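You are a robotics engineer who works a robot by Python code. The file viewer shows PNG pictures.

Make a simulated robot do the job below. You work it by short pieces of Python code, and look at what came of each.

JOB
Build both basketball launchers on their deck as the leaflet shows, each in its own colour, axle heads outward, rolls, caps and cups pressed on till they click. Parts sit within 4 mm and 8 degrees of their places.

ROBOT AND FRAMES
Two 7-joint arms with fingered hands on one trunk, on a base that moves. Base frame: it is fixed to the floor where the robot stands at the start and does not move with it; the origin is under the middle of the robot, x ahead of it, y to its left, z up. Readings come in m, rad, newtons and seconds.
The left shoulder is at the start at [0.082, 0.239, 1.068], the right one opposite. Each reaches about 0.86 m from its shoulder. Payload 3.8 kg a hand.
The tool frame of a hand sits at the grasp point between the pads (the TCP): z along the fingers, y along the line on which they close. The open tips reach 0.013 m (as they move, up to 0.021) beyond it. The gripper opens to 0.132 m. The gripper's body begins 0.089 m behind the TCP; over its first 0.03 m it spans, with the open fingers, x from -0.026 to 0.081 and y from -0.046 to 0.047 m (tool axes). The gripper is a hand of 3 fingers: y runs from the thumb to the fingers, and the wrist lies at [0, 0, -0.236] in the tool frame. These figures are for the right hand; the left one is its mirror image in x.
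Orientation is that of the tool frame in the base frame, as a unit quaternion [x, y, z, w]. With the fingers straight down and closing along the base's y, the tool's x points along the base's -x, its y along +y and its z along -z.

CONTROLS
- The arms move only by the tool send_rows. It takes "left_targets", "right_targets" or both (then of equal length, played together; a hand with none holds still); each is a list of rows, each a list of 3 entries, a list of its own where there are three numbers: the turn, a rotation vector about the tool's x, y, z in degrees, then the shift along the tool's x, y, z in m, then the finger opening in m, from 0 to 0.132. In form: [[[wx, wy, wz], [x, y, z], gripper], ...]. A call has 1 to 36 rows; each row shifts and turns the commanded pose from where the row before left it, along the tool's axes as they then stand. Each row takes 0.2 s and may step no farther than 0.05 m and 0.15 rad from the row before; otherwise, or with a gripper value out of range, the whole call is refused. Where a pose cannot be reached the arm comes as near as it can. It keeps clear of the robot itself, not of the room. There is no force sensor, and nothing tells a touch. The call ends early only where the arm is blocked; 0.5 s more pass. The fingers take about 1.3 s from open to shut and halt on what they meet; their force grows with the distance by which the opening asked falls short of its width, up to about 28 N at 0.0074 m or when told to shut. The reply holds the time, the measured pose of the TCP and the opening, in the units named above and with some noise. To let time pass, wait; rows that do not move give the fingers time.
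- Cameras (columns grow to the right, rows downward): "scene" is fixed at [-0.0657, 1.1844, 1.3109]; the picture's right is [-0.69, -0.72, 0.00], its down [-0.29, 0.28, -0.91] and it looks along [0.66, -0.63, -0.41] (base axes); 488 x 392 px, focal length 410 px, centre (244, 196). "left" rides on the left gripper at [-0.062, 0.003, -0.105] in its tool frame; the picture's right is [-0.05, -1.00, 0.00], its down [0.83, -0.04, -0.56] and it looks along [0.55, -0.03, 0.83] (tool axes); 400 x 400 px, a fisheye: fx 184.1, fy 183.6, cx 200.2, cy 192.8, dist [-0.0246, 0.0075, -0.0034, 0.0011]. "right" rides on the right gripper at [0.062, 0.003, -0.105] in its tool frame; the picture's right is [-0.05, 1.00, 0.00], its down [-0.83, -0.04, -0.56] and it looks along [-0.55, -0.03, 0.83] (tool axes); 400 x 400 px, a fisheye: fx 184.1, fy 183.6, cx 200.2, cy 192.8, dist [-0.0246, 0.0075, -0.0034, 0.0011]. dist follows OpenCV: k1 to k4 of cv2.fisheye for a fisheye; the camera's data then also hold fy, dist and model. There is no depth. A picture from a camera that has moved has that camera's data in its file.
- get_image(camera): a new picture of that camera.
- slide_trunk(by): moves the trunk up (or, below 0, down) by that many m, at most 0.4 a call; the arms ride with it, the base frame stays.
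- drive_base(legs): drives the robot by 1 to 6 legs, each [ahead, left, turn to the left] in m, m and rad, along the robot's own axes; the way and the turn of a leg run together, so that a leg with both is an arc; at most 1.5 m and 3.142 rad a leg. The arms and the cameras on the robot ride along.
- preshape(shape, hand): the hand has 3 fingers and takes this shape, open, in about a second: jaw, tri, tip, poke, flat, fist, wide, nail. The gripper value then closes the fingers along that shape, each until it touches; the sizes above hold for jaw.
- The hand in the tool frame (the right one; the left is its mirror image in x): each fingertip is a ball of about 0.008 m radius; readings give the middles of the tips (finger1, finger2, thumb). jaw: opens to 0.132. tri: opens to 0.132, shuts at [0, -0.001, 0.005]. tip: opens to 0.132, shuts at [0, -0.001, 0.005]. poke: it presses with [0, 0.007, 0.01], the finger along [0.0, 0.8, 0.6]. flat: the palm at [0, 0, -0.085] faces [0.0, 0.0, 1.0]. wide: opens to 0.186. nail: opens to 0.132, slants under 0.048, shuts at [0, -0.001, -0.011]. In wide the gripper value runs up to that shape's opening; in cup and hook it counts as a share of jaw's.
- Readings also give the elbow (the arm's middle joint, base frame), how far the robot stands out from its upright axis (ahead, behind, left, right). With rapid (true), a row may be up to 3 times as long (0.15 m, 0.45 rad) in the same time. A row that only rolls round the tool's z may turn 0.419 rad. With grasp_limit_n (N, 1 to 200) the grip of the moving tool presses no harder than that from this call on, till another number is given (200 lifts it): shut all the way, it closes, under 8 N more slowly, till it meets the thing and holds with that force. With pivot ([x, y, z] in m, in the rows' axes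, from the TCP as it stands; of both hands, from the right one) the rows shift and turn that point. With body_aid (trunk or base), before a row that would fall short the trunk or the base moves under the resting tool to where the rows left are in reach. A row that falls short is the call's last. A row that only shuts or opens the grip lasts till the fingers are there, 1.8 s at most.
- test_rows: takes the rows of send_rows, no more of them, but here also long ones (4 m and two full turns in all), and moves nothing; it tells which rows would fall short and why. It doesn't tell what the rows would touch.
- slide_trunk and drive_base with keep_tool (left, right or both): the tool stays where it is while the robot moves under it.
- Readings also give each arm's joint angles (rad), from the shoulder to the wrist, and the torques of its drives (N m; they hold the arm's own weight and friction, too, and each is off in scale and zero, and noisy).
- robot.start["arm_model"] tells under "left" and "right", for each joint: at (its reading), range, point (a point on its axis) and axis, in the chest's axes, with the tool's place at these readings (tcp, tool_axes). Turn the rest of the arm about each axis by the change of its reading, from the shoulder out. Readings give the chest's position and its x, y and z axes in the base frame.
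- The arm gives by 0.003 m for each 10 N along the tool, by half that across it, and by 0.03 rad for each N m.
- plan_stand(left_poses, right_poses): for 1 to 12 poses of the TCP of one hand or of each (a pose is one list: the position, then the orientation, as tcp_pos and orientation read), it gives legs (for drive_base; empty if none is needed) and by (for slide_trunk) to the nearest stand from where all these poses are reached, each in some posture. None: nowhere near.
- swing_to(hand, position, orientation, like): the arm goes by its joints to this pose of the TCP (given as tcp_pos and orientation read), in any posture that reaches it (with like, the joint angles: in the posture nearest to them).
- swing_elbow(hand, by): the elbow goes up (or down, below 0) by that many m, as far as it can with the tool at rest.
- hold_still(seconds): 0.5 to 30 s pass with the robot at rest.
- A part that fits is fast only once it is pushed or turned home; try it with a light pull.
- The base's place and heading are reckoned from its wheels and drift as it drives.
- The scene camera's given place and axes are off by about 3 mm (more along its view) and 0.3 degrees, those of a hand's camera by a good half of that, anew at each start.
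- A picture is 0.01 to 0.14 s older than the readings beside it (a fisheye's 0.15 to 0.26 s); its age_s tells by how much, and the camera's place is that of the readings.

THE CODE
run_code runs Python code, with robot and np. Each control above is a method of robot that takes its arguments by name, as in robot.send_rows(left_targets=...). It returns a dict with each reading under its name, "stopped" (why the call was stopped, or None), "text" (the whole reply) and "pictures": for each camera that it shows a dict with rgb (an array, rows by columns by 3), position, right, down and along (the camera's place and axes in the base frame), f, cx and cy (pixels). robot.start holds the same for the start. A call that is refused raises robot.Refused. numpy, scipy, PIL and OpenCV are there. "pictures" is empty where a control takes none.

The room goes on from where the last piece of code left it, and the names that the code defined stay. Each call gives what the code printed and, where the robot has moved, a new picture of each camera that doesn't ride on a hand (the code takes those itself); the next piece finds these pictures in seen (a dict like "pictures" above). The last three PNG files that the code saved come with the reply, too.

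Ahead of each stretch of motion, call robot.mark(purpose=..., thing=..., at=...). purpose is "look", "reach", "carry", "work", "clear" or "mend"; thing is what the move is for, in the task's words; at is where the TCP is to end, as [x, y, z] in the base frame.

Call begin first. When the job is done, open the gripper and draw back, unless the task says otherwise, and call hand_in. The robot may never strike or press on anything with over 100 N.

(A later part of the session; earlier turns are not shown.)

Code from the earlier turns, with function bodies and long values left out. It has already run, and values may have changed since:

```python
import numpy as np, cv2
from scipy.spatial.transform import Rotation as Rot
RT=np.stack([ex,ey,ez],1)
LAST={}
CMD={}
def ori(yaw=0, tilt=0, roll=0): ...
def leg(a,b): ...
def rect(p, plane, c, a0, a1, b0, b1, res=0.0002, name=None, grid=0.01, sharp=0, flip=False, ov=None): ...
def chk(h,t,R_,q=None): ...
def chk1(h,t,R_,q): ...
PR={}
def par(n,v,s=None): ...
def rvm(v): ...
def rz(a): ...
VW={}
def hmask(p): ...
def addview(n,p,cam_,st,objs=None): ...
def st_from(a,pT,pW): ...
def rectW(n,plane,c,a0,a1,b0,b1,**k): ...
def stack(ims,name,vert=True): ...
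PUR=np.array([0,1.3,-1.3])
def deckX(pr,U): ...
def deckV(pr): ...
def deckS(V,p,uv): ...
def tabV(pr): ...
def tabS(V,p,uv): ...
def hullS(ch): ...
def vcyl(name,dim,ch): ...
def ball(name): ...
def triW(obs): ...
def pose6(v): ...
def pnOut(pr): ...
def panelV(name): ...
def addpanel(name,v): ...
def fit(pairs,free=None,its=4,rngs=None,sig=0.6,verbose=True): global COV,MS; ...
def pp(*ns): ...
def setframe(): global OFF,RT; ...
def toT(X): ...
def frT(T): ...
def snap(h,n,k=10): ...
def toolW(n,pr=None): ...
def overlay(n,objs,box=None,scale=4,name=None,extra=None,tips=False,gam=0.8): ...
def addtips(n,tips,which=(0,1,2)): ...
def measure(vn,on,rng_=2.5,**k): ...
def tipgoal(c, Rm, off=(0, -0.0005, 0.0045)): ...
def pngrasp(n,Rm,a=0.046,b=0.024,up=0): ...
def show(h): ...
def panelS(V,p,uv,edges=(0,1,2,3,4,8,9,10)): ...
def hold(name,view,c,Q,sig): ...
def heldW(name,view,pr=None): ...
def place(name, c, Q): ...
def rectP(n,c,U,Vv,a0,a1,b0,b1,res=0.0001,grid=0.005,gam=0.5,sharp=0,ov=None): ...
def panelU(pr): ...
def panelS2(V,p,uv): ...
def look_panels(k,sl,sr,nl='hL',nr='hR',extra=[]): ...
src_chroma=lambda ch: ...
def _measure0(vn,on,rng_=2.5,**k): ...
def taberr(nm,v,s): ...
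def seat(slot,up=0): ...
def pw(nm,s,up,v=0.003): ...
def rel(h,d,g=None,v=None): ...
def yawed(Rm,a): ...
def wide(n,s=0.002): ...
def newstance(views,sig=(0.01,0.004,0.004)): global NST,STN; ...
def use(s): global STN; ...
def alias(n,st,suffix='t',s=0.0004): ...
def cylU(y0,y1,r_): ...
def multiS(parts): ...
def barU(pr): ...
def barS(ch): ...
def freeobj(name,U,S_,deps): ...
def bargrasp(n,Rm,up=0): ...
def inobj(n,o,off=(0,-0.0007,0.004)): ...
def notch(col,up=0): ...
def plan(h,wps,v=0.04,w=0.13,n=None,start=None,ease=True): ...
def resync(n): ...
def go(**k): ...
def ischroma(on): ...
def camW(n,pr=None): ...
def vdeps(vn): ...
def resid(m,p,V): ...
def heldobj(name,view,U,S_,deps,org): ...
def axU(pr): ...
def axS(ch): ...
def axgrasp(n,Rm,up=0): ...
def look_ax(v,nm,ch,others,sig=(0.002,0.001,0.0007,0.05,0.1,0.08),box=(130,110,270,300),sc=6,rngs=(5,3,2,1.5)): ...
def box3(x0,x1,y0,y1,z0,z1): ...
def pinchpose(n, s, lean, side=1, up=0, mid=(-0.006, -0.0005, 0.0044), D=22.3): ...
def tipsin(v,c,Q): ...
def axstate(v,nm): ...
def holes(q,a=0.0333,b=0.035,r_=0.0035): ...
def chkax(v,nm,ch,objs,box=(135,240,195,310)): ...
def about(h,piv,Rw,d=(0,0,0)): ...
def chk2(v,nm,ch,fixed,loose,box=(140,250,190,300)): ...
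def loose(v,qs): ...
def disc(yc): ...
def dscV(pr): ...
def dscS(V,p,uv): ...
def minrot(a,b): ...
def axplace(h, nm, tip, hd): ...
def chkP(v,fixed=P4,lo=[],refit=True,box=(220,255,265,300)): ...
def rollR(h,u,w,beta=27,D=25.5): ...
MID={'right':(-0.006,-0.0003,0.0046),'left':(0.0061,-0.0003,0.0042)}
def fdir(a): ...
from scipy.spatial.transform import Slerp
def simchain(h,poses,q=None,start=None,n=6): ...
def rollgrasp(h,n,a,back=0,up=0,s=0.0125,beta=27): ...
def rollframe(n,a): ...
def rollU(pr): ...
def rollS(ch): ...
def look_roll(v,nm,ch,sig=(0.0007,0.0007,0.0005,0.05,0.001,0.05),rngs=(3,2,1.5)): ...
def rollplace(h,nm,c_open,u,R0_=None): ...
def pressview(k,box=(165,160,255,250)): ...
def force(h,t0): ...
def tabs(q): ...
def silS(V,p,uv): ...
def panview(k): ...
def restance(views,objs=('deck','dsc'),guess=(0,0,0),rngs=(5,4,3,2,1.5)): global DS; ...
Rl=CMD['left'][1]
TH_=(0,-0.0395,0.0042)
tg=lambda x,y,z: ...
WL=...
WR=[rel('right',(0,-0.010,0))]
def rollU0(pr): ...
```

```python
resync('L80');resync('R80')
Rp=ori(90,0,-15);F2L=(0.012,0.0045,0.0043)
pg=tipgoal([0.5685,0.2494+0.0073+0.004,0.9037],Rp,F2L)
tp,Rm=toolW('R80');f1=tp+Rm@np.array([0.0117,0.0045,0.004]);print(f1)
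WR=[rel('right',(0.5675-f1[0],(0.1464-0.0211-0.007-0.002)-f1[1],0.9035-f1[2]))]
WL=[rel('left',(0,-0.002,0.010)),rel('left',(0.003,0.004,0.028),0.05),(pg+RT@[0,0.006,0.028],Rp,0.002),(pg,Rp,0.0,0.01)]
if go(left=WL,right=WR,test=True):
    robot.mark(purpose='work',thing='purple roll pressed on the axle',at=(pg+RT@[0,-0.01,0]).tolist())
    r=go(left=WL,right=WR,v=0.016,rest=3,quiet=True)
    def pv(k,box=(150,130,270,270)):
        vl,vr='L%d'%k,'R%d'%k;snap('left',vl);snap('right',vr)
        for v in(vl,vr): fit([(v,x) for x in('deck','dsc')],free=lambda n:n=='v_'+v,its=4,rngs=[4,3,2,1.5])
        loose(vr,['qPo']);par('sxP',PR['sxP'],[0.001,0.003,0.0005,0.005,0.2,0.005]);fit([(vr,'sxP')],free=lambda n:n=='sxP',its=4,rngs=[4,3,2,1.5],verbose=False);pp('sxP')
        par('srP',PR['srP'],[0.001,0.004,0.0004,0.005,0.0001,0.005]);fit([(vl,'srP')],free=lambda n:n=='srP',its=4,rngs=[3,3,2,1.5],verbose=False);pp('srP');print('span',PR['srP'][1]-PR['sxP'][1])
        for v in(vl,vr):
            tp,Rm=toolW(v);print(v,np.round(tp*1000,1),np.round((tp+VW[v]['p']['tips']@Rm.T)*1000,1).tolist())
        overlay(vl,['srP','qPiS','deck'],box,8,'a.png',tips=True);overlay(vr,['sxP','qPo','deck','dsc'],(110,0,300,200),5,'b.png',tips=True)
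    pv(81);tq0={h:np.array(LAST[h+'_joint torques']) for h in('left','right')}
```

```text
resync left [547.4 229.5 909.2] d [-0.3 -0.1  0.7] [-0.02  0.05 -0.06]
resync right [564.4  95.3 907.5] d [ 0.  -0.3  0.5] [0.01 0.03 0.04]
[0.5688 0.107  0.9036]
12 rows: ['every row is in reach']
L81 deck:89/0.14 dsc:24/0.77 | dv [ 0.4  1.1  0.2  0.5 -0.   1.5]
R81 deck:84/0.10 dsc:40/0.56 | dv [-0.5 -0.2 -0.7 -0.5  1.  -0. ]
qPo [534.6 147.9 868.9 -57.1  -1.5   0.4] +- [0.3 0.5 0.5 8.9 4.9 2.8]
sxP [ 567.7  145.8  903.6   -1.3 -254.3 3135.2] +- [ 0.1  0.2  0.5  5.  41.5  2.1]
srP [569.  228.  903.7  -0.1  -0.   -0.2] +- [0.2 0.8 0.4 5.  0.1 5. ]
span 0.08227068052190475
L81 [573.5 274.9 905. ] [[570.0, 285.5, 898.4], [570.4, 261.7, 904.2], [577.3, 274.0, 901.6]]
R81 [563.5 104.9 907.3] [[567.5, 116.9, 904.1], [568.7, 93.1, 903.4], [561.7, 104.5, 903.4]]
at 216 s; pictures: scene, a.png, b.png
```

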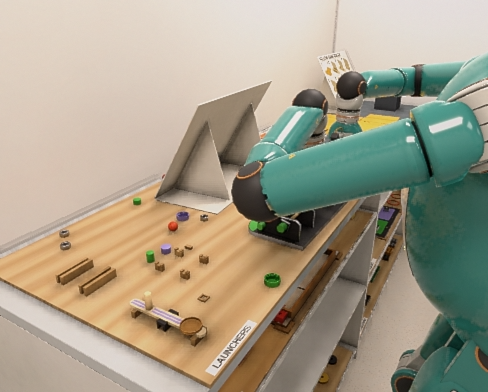

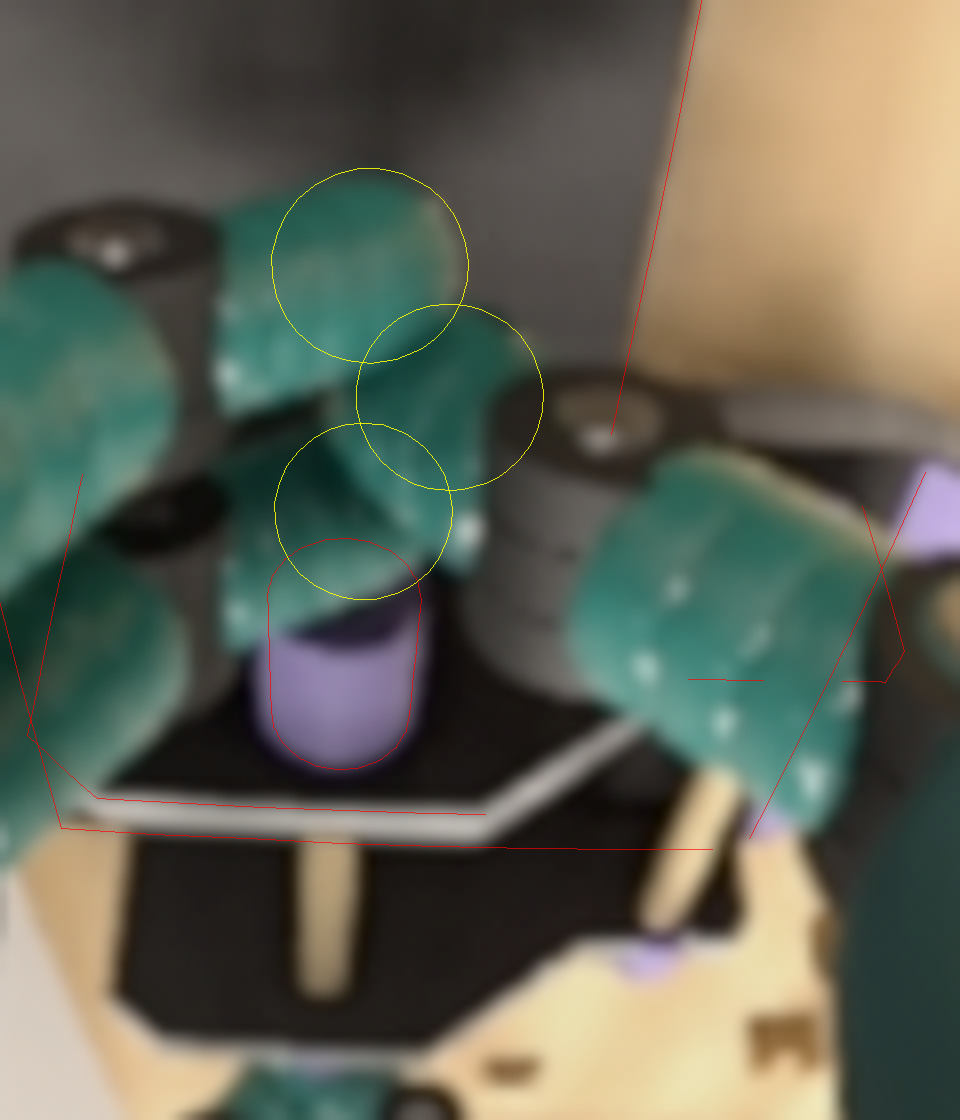

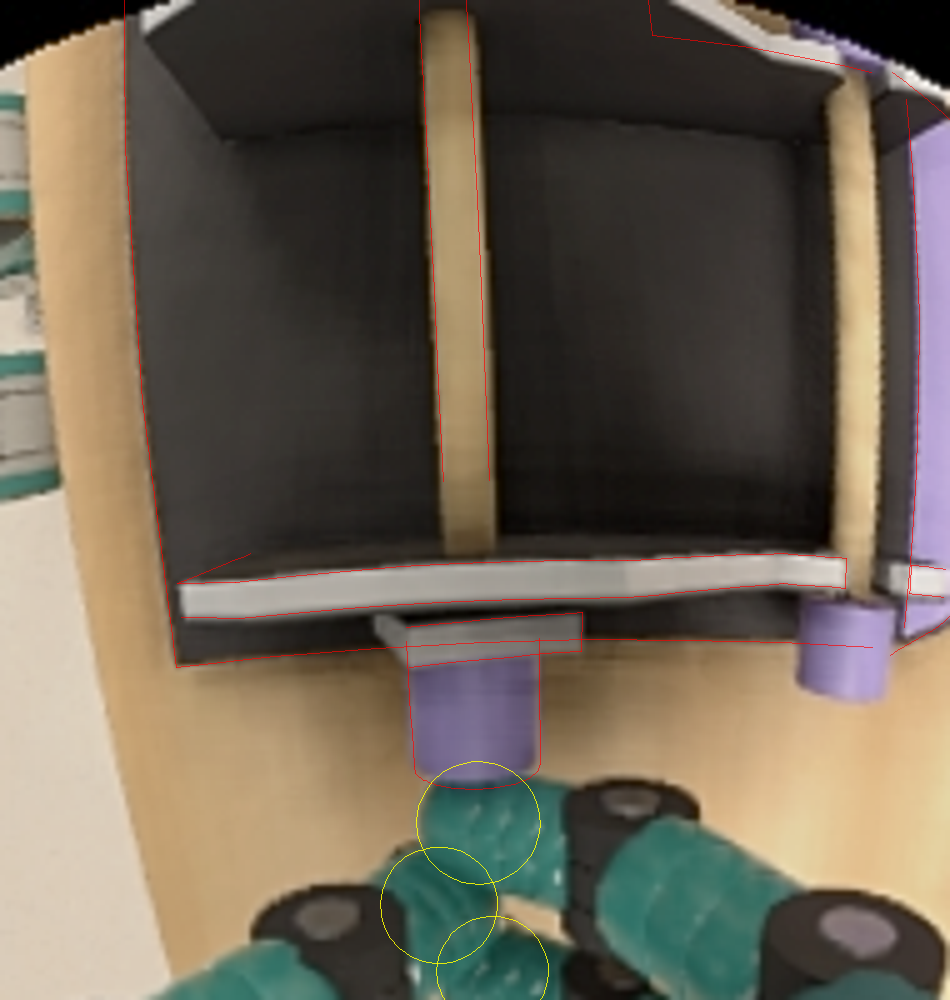

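```python
resync('L81')
r=go(left=[rel('left',(-0.0016,-0.005,0)),rel('left',(-0.0016,-0.0095,0))],right=[rel('right',(0,0.0025,0))],n=6,rest=2,quiet=True)
pv(82)
for h in tq0: force(h,tq0[h])
```

```text
resync left [573.5 274.9 905. ] d [0.5 1.5 0.3] [-0.   -0.3   0.09]
L82 deck:86/0.13 dsc:22/0.77 | dv [ 0.7  1.  -0.2  0.7 -0.3  0.6]
R82 deck:90/0.16 dsc:40/0.50 | dv [-1.1 -1.  -0.9 -1.3  1.7  0.4]
qPo [534.5 147.9 868.8  -7.1  -0.7  -0.1] +- [0.3 0.4 0.4 7.4 4.7 2.7]
sxP [ 567.7  144.2  903.8   -1.8 -221.5 3133.6] +- [ 0.1  0.2  0.5  5.  39.5  2.1]
srP [569.2 225.9 903.7  -0.1  -0.   -0.2] +- [0.3 0.8 0.4 5.  0.1 5. ]
span 0.08174091172670353
L82 [572.2 266.6 904.5] [[568.7, 277.1, 897.9], [569.1, 253.3, 903.6], [574.0, 265.9, 900.9]]
R82 [563.4 105.4 907.1] [[567.4, 117.3, 903.8], [568.6, 93.5, 903.2], [561.6, 104.9, 903.2]]
left F [-0.  -3.8  0.5] Jy [-0.11  0.41 -0.1  -0.09 -0.01  0.23 -0.  ] res [ 0.41 -0.41 -0.21  0.06 -0.04  0.05  0.02]
right F [ 0.2  3.6 -1. ] Jy [ 0.11 -0.41  0.11  0.14  0.07 -0.23  0.  ] res [-0.09 -0.02  0.03  0.15 -0.02  0.   -0.02]
at 218 s; pictures: scene, a.png, b.png
```

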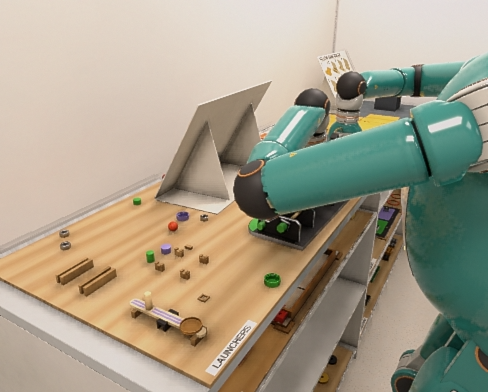

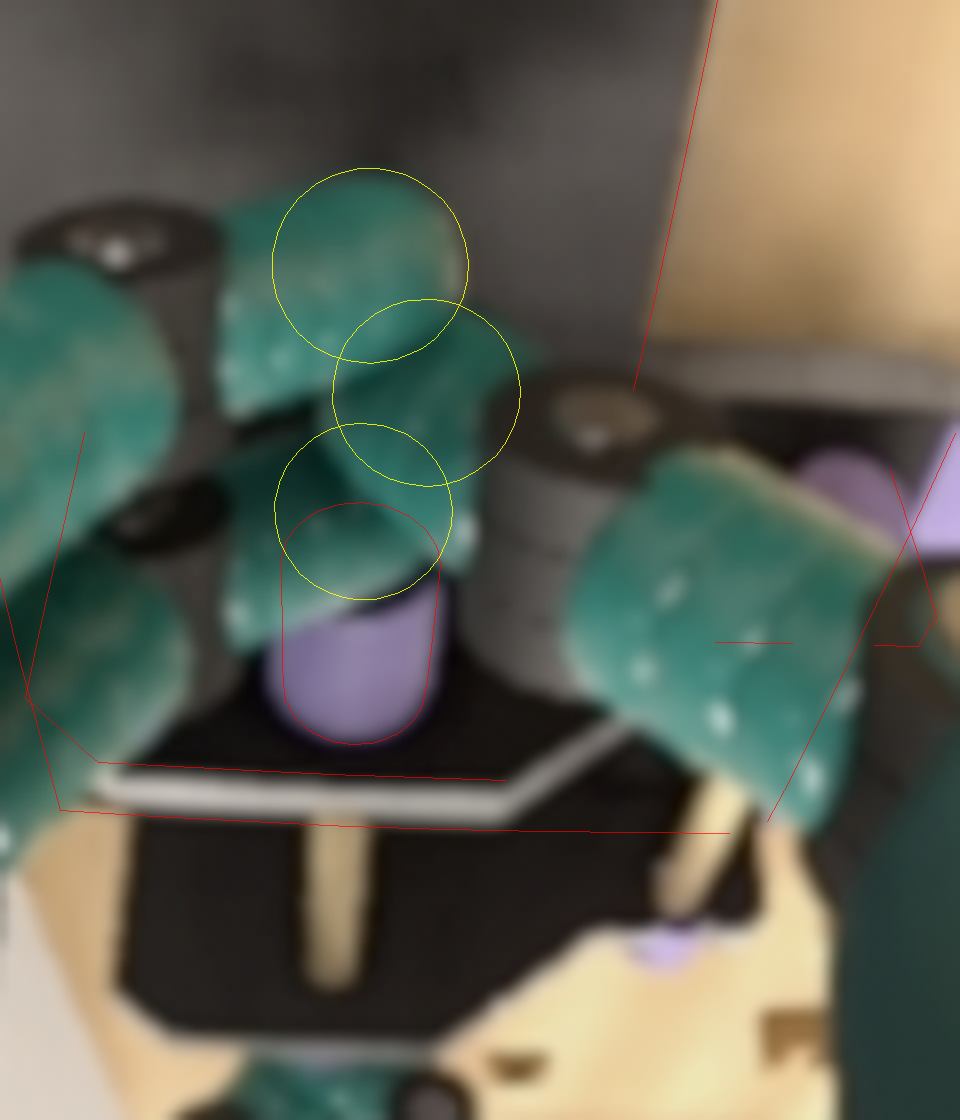

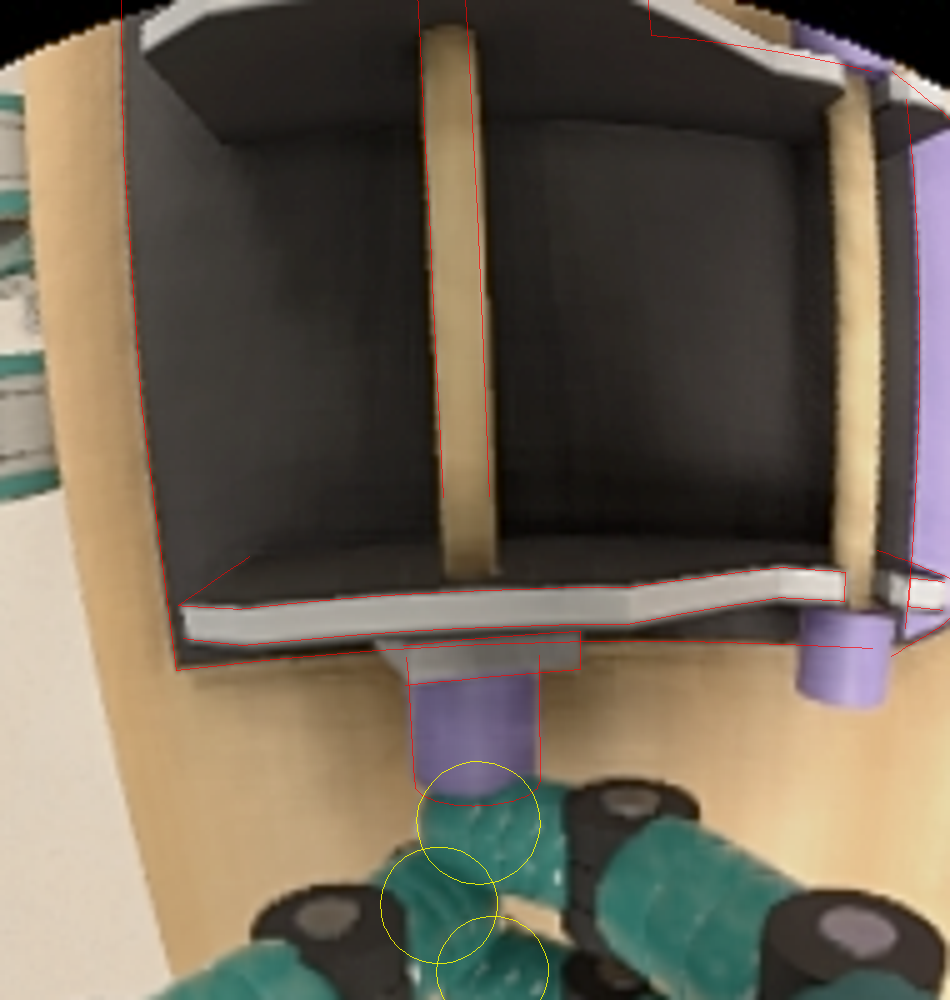

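```python
r=go(left=[rel('left',(0,-0.0030,0))],right=[rel('right',(0,0.0033,0))],n=3,rest=2,quiet=True)
pv(83)
for h in tq0: force(h,tq0[h])
```

```text
L83 deck:85/0.11 dsc:22/0.77 | dv [ 0.1  1.1 -0.4  0.6  0.2  0.5]
R83 deck:88/0.10 dsc:39/0.53 | dv [-0.7 -0.4 -1.5 -0.7  1.4 -0.2]
qPo [534.5 147.8 868.7  -4.9  -0.4   1.5] +- [0.3 0.4 0.4 7.4 4.7 2.7]
sxP [ 567.7  144.3  903.9   -2.4 -232.9 3131.1] +- [ 0.1  0.2  0.5  5.  41.8  2.2]
srP [569.4 226.2 903.7  -0.1  -0.   -0.3] +- [0.2 0.8 0.4 5.  0.1 5. ]
span 0.08190284317697119
L83 [572.3 266.1 904. ] [[568.8, 276.8, 897.6], [569.3, 253.4, 903.6], [574.2, 265.5, 900.5]]
R83 [563.4 106.3 907.1] [[566.1, 118.0, 902.9], [568.5, 94.4, 903.3], [561.5, 105.8, 903.2]]
left F [  0.4 -11.7   1. ] Jy [-0.11  0.41 -0.1  -0.09 -0.01  0.23 -0.  ] res [ 0.42 -0.03 -0.19 -0.13  0.02  0.    0.02]
right F [-0.2 11.4 -1.2] Jy [ 0.11 -0.41  0.11  0.14  0.06 -0.23  0.  ] res [-0.07 -0.77  0.12  0.15 -0.06  0.08 -0.03]
at 219 s; pictures: scene, a.png, b.png
```

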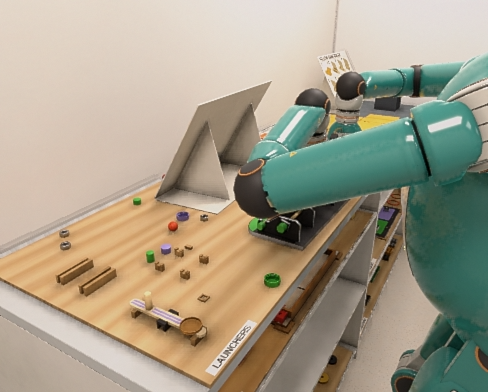

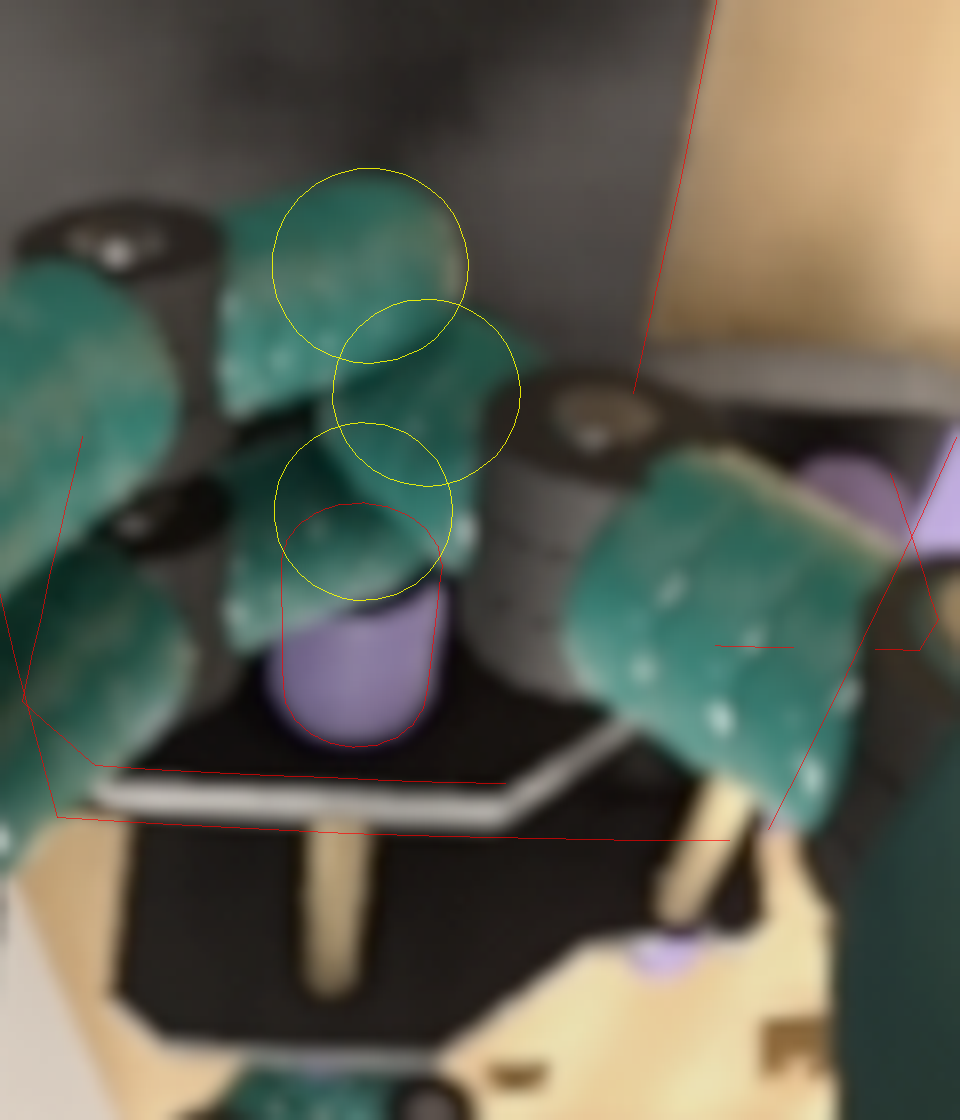

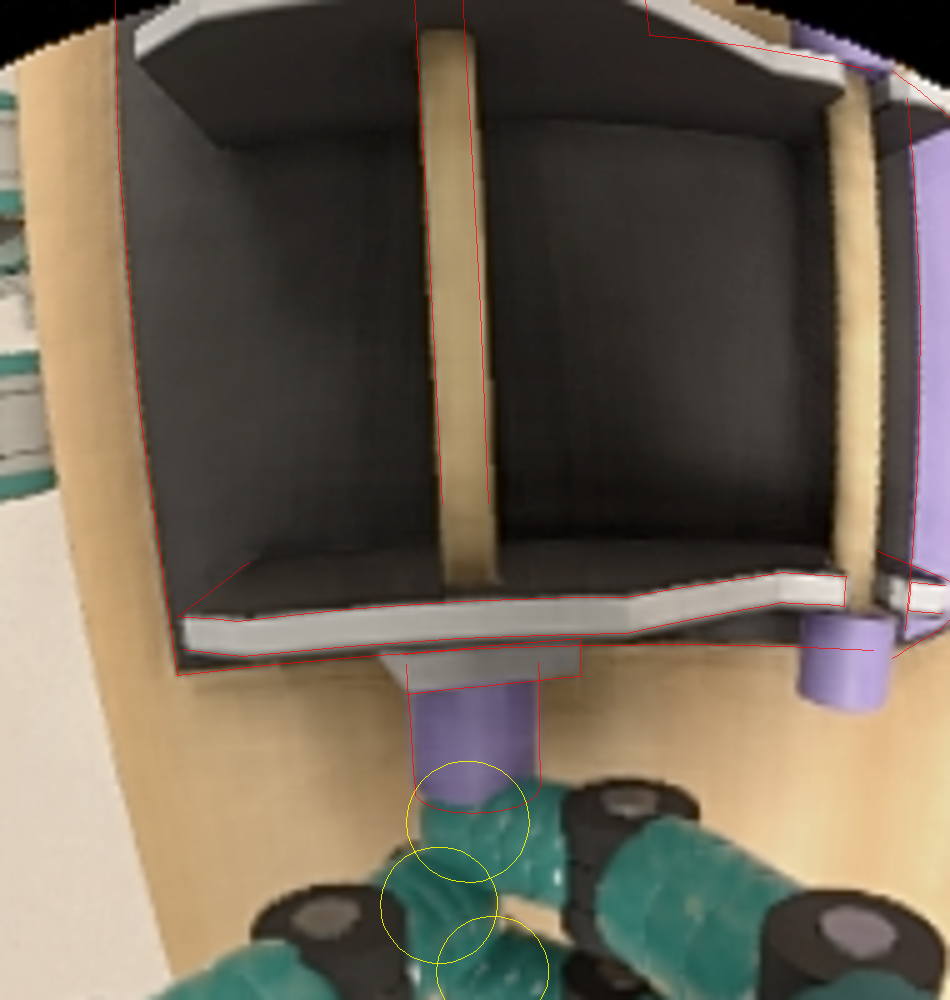

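```python
r=go(left=[rel('left',(0,-0.0032,0))],right=[rel('right',(0,0.0034,0))],n=3,rest=2,quiet=True)
pv(84)
for h in tq0: force(h,tq0[h])
```

```text
L84 deck:87/0.14 dsc:22/0.81 | dv [-0.4 -0.  -1.3  0.   0.7 -0.1]
R84 deck:90/0.15 dsc:39/0.64 | dv [-1.  -0.4 -1.2 -0.6  1.6 -0.3]
qPo [534.4 148.  868.6  -9.    0.5   3.7] +- [0.3 0.4 0.4 7.3 4.7 2.7]
sxP [ 567.5  144.8  903.9   -3.  -256.1 3127.8] +- [ 0.1  0.2  0.5  5.  40.7  2.1]
srP [569.6 226.1 903.7  -0.1  -0.   -0.3] +- [0.2 0.8 0.4 5.  0.1 5. ]
span 0.0813790884246072
L84 [571.9 265.9 903.5] [[568.4, 276.5, 897.1], [568.9, 253.2, 902.9], [573.7, 265.3, 899.9]]
R84 [563.4 107.2 907.5] [[566.1, 118.8, 903.2], [568.5, 95.2, 903.8], [561.6, 106.7, 903.6]]
left F [  0.7 -20.1   0.1] Jy [-0.11  0.41 -0.11 -0.09 -0.01  0.23 -0.  ] res [ 0.4   0.04 -0.24  0.02  0.   -0.    0.02]
right F [-0.5 20.1 -2.6] Jy [ 0.11 -0.41  0.11  0.14  0.06 -0.23  0.  ] res [ 0.57 -1.52 -0.29  0.55 -0.15  0.17 -0.04]
at 220 s; pictures: scene, a.png, b.png
```

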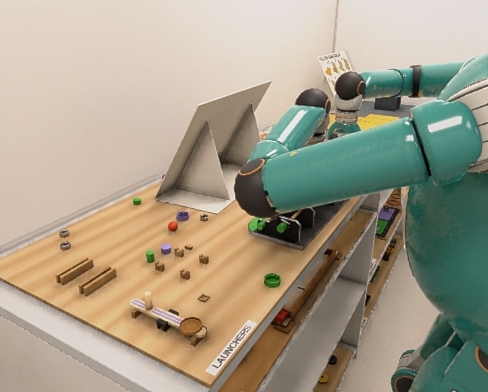

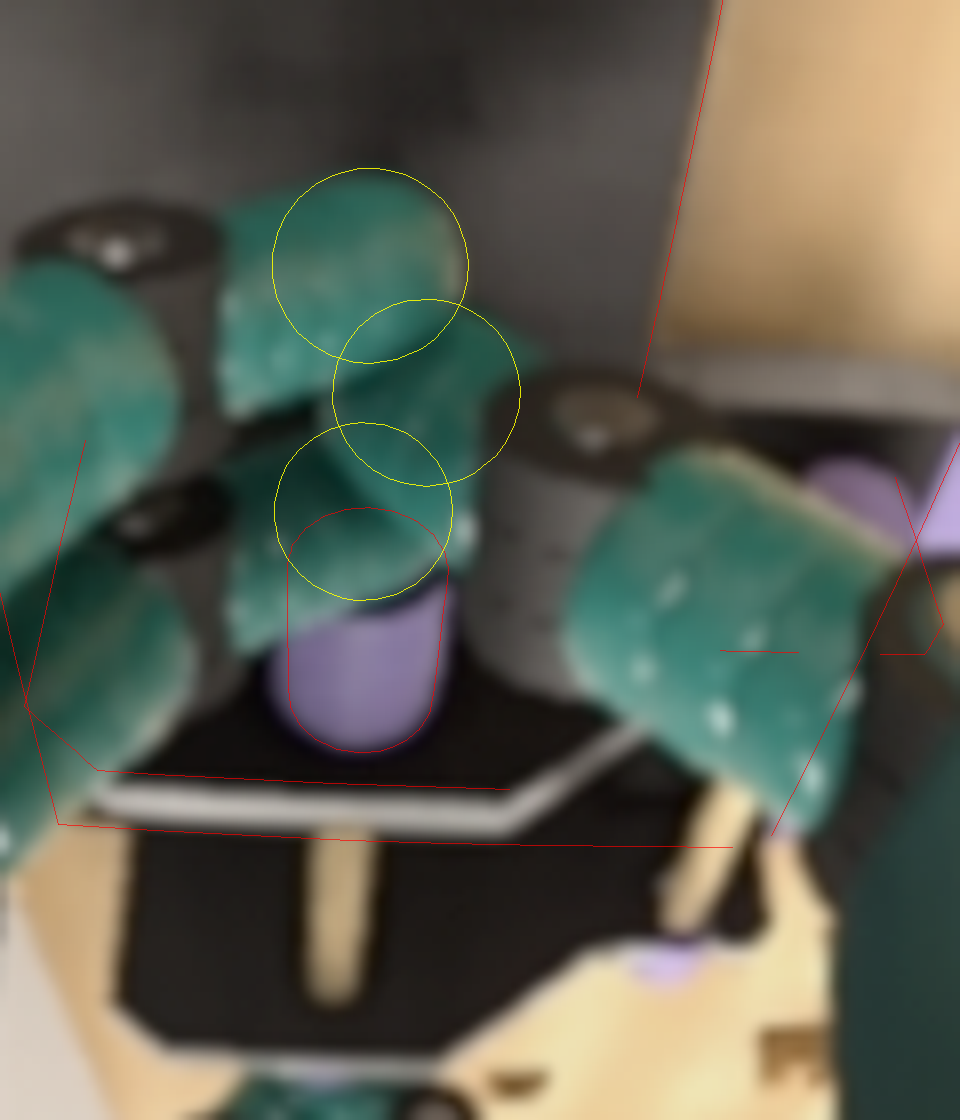

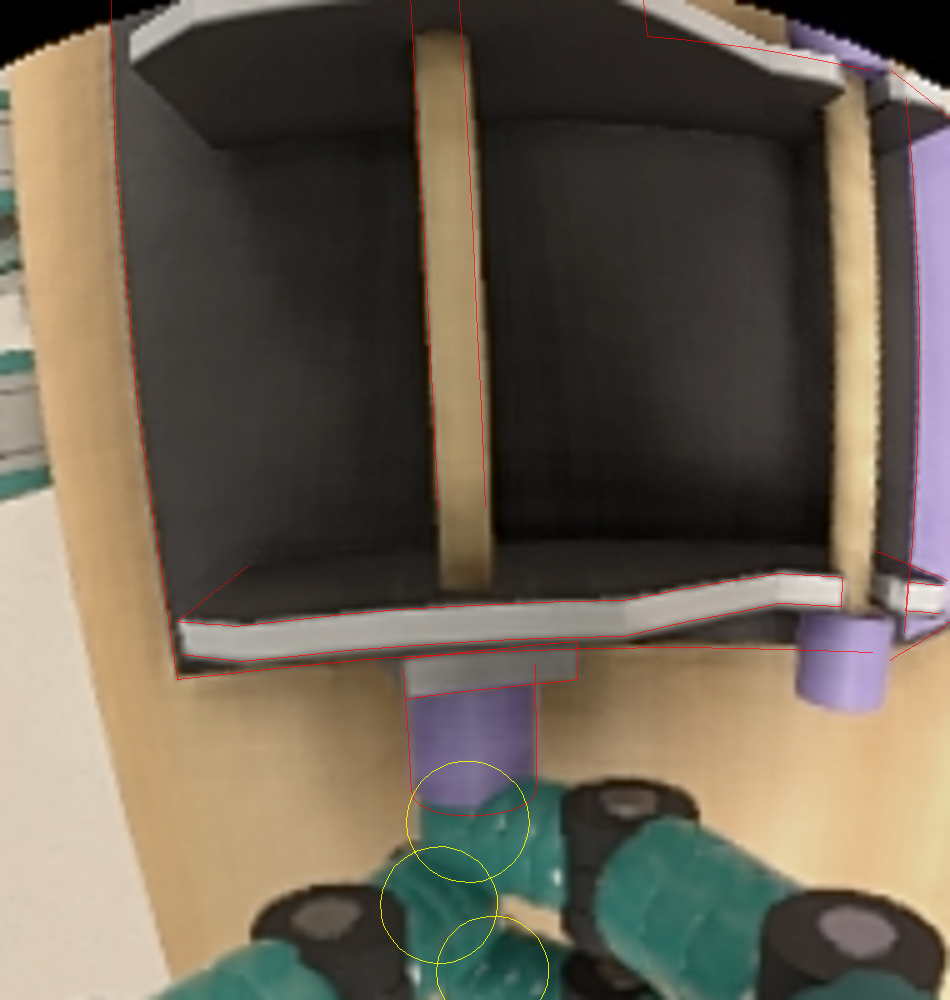

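```python
r=go(left=[rel('left',(0,0.011,0))],right=[rel('right',(0,-0.0112,0))],n=4,rest=0,quiet=True)
Rq=rollR('left',(0,1,0),(0,0,-1),25);pq=tipgoal([0.5688,0.2398,0.9042],Rq,MID['left'])
r=go(left=[(CMD['left'][0]+RT@[0,0.004,0],Slerp([0,1],Rot.from_matrix(np.array([CMD['left'][1],Rq])))(0.6).as_matrix(),0.022),(pq+RT@[0,0.012,0],Rq,0.023),(pq,Rq,0.023,0.008)],right=[rel('right',(0,-0.004,0))],v=0.012,rest=2,quiet=True)
pv(85,box=(150,140,270,260))
```

```text
L85 deck:80/0.07 dsc:29/0.41 | dv [ 0.1 -0.1 -0.5  0.2  0.4 -0.5]
R85 deck:80/0.16 dsc:36/0.52 | dv [-0.7 -0.6 -1.1 -1.   1.4  0.2]
qPo [534.3 147.9 868.6  -0.2   0.5   1.3] +- [0.3 0.4 0.4 7.9 4.8 2.8]
sxP [ 567.8  144.3  903.8   -3.9 -250.3 3132.3] +- [ 0.1  0.2  0.5  5.  44.6  2.2]
srP [568.5 227.9 903.9  -0.5  -0.   -0.6] +- [0.4 0.8 0.4 5.  0.1 5. ]
span 0.0835260807643663
L85 [569.7 246.2 904.8] [[558.3, 261.1, 891.5], [547.9, 241.1, 900.4], [587.4, 236.4, 904.9]]
R85 [564.   98.7 908.1] [[566.6, 110.4, 903.9], [569.3, 86.8, 904.2], [562.2, 98.2, 904.2]]
at 223 s; pictures: scene, a.png, b.png
```

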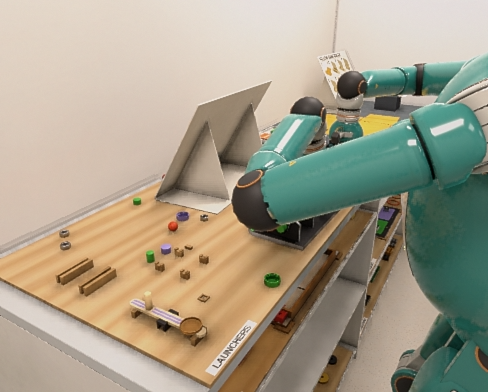

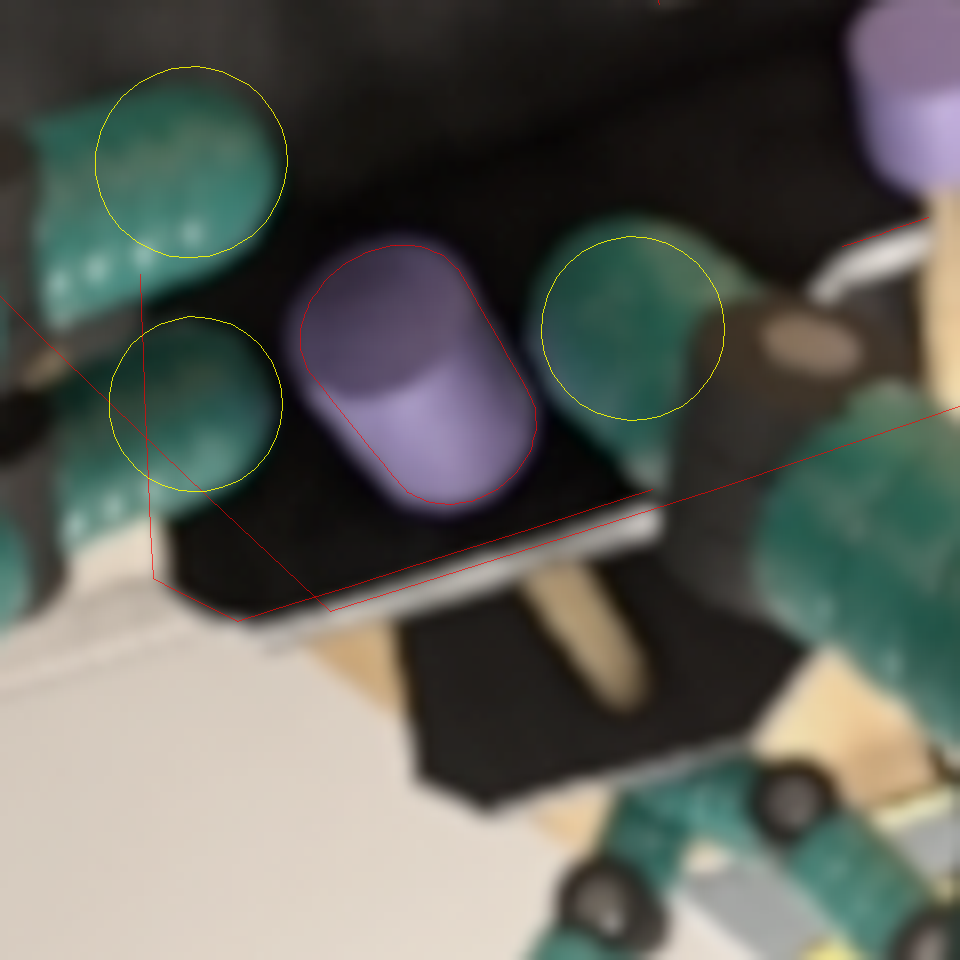

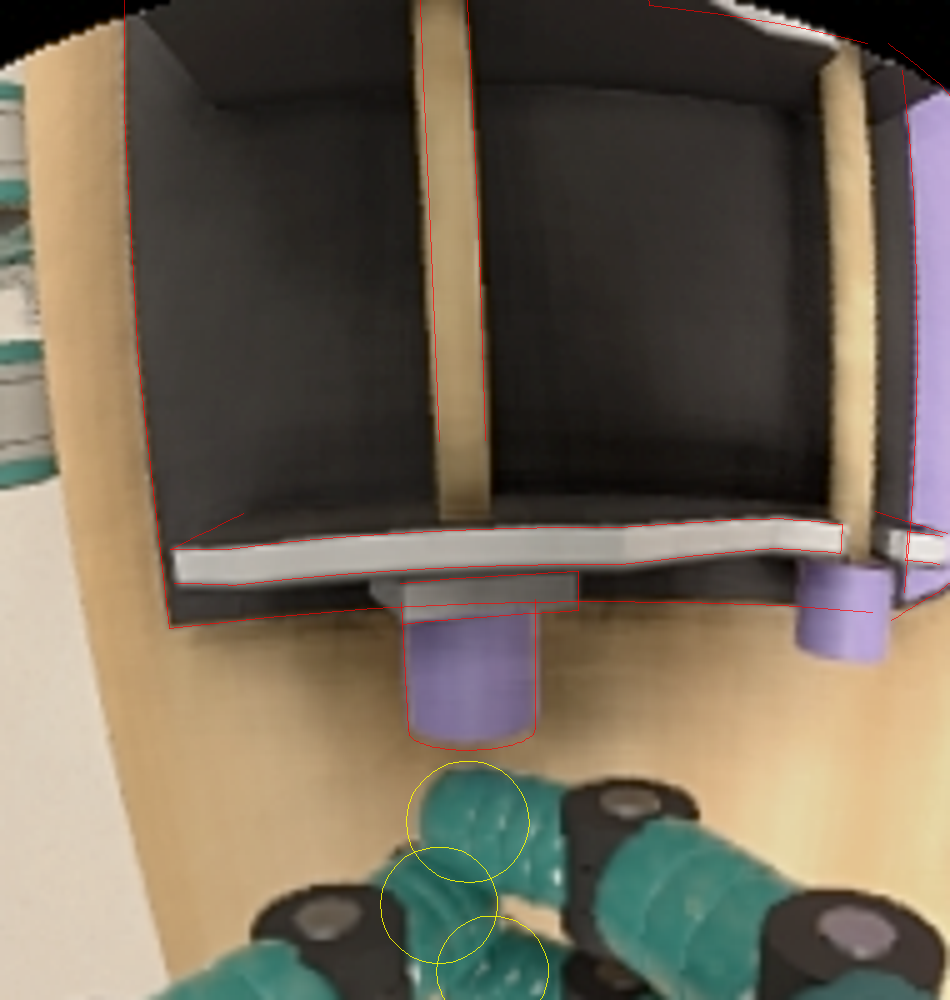

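```python
r=go(left=[rel('left',(0.0009,0.0015,0.0015))],n=2,rest=0,grip={'left':0.007},grasp_limit_n=4,quiet=True)
r=go(grip={'left':0.007},rest=1,quiet=True)
tq0={h:np.array(LAST[h+'_joint torques']) for h in('left','right')}
r=go(left=[rel('left',(0,0.0065,0))],n=3,rest=2,quiet=True)
pv(86,box=(150,140,270,260));force('left',tq0['left'])
```

```text
L86 deck:94/0.11 dsc:28/0.34 | dv [ 0.  -2.2 -0.3 -1.5  0.2 -1.3]
R86 deck:83/0.24 dsc:33/0.44 | dv [-0.5 -3.  -1.  -3.1  1.2  0. ]
qPo [534.4 147.8 868.7  30.4   0.2  -0.1] +- [0.3 0.4 0.5 7.9 4.9 3.9]
sxP [ 568.8  144.8  904.    -3.6 -265.5 3144.5] +- [ 0.1  0.2  0.5  5.  91.   2.6]
srP [568.2 228.8 903.9  -0.5  -0.   -0.6] +- [0.6 1.2 0.4 5.  0.1 5. ]
span 0.08396819105707956
L86 [570.5 250.2 906.4] [[566.8, 262.1, 896.2], [553.4, 242.7, 905.0], [581.7, 244.3, 905.8]]
R86 [563.5  95.9 908.3] [[566.0, 107.7, 904.1], [568.7, 84.1, 904.4], [561.6, 95.4, 904.4]]
left F [-0.   0.4 -0.1] Jy [-0.11  0.42 -0.08 -0.1  -0.02  0.21 -0.  ] res [-0.27  0.17  0.09  0.05  0.01 -0.02  0.01]
at 226 s; pictures: scene, a.png, b.png
```

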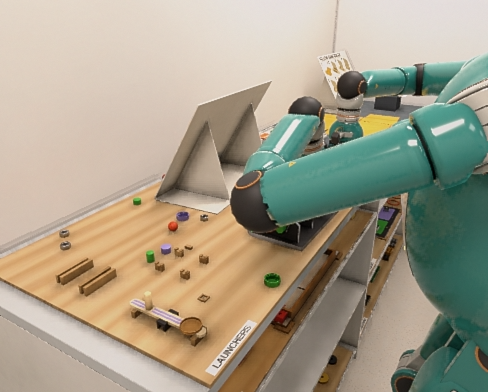

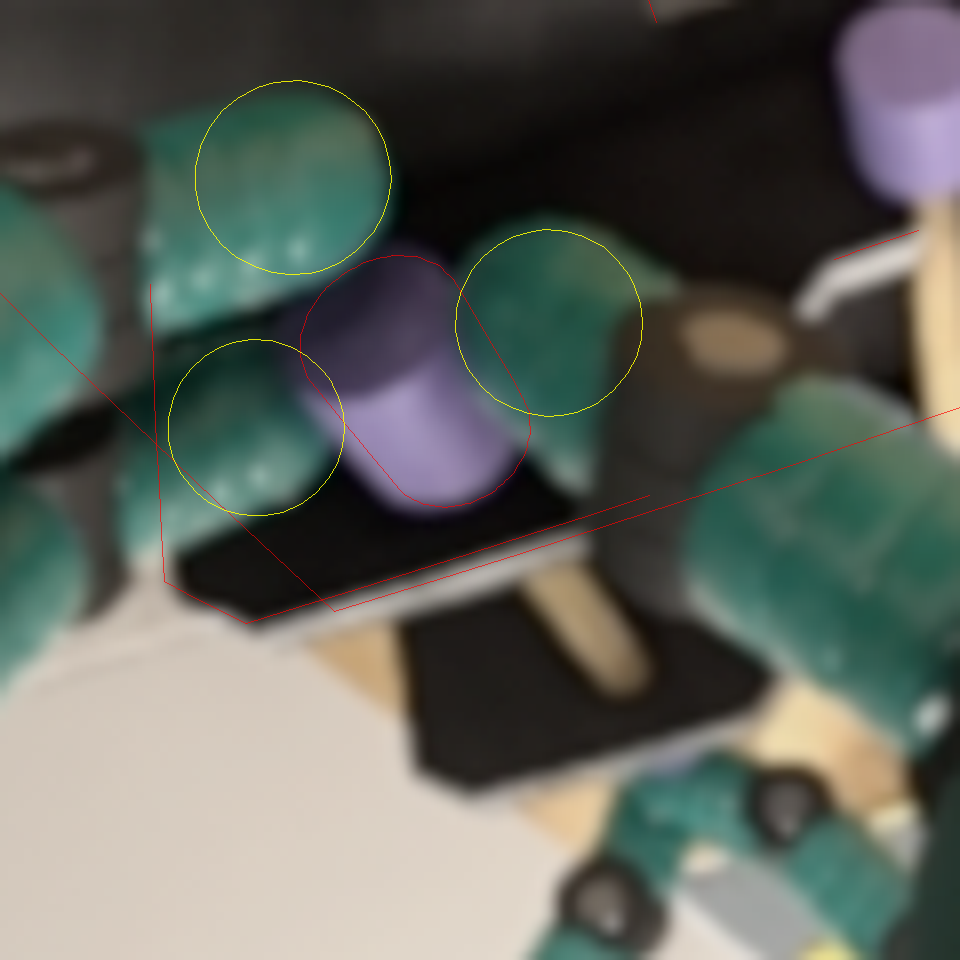

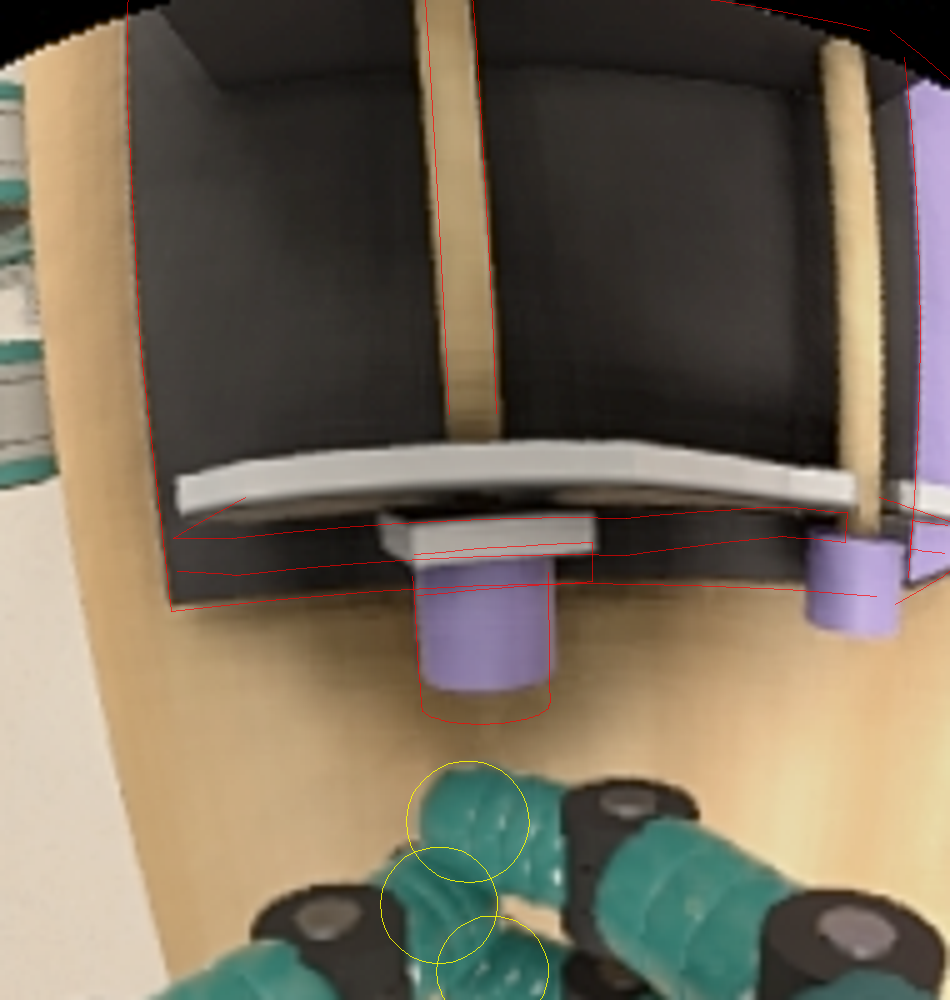

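```python
r=go(left=[rel('left',(0,-0.0032,-0.0005))],n=2,rest=0,grip={'left':0.019},quiet=True)
robot.mark(purpose='clear',thing='purple roll',at=(CMD['left'][0]+RT@[0,0.02,0.02]).tolist())
r=go(left=[rel('left',(0,0.018,0.018),0.024)],n=2,rest=2,quiet=True)
snap('left','L87');snap('right','R87');restance(['L87','R87'],guess=(0,0,-0.003))
PR['qPo']=np.array([0.5346,0.1476,0.8686,-0.02,0,0]);loose('R87',['qPo'])
par('qPi',[0.535,0.2225,0.8684,0.0,0.0,0],[0.0005,0.0005,0.001,0.1,0.02,0.01]);fit([('L87','qPiS')],free=lambda n:n=='qPi',its=5,rngs=[5,3,2,2,1.5]);pp('qPi')
par('sxP',[0.568,0.145,0.9035,0,-0.25,np.pi],[0.001,0.003,0.0005,0.005,0.2,0.005]);fit([('R87','sxP')],free=lambda n:n=='sxP',its=4,rngs=[4,3,2,1.5]);pp('sxP')
par('srP',[0.5683,0.228,0.9035,0,0,0],[0.001,0.004,0.0004,0.005,0.0001,0.005]);fit([('L87','srP')],free=lambda n:n=='srP',its=4,rngs=[4,3,2,1.5]);pp('srP')
overlay('L87',['srP','qPiS','deck','dsc'],(130,110,330,300),5,'a.png',gam=0.55);overlay('R87',['sxP','qPo','deck','dsc'],(110,0,330,200),5,'b.png')
```

```text
L87 deck:91/0.17 dsc:30/0.35 | dv [ 0.   0.1 -0.  -0.4 -0.2 -0.1]
R87 deck:77/0.15 dsc:33/0.36 | dv [-0.  -0.1 -0.9 -0.3  0.4  0.1]
stance 8 [ 0.2686  0.0043 -0.0278]
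qPo [534.8 147.7 868.8  -6.1  -0.4  -0.5] +- [0.3 0.5 0.5 8.9 4.9 2.8]
L87 qPiS:27/0.06 | dv [ 0.   0.1 -0.  -0.4 -0.2 -0.1]
qPi [534.7 222.5 868.6  47.6   2.3   2.7] +- [ 0.2  0.5  0.7 25.4  7.9  8.1]
R87 sxP:112/0.28 | dv [-0.  -0.1 -0.9 -0.3  0.4  0.1]
sxP [ 568.7  143.6  903.5   -0.7 -280.9 3148.2] +- [ 0.1  0.1  0.5  4.9 51.6  2.3]
L87 srP:23/0.51 | dv [ 0.   0.1 -0.  -0.4 -0.2 -0.1]
srP [566.5 227.5 903.7  -0.2   0.    0.1] +- [0.3 0.6 0.4 5.  0.1 4.9]
at 229 s; pictures: scene, a.png, b.png
```

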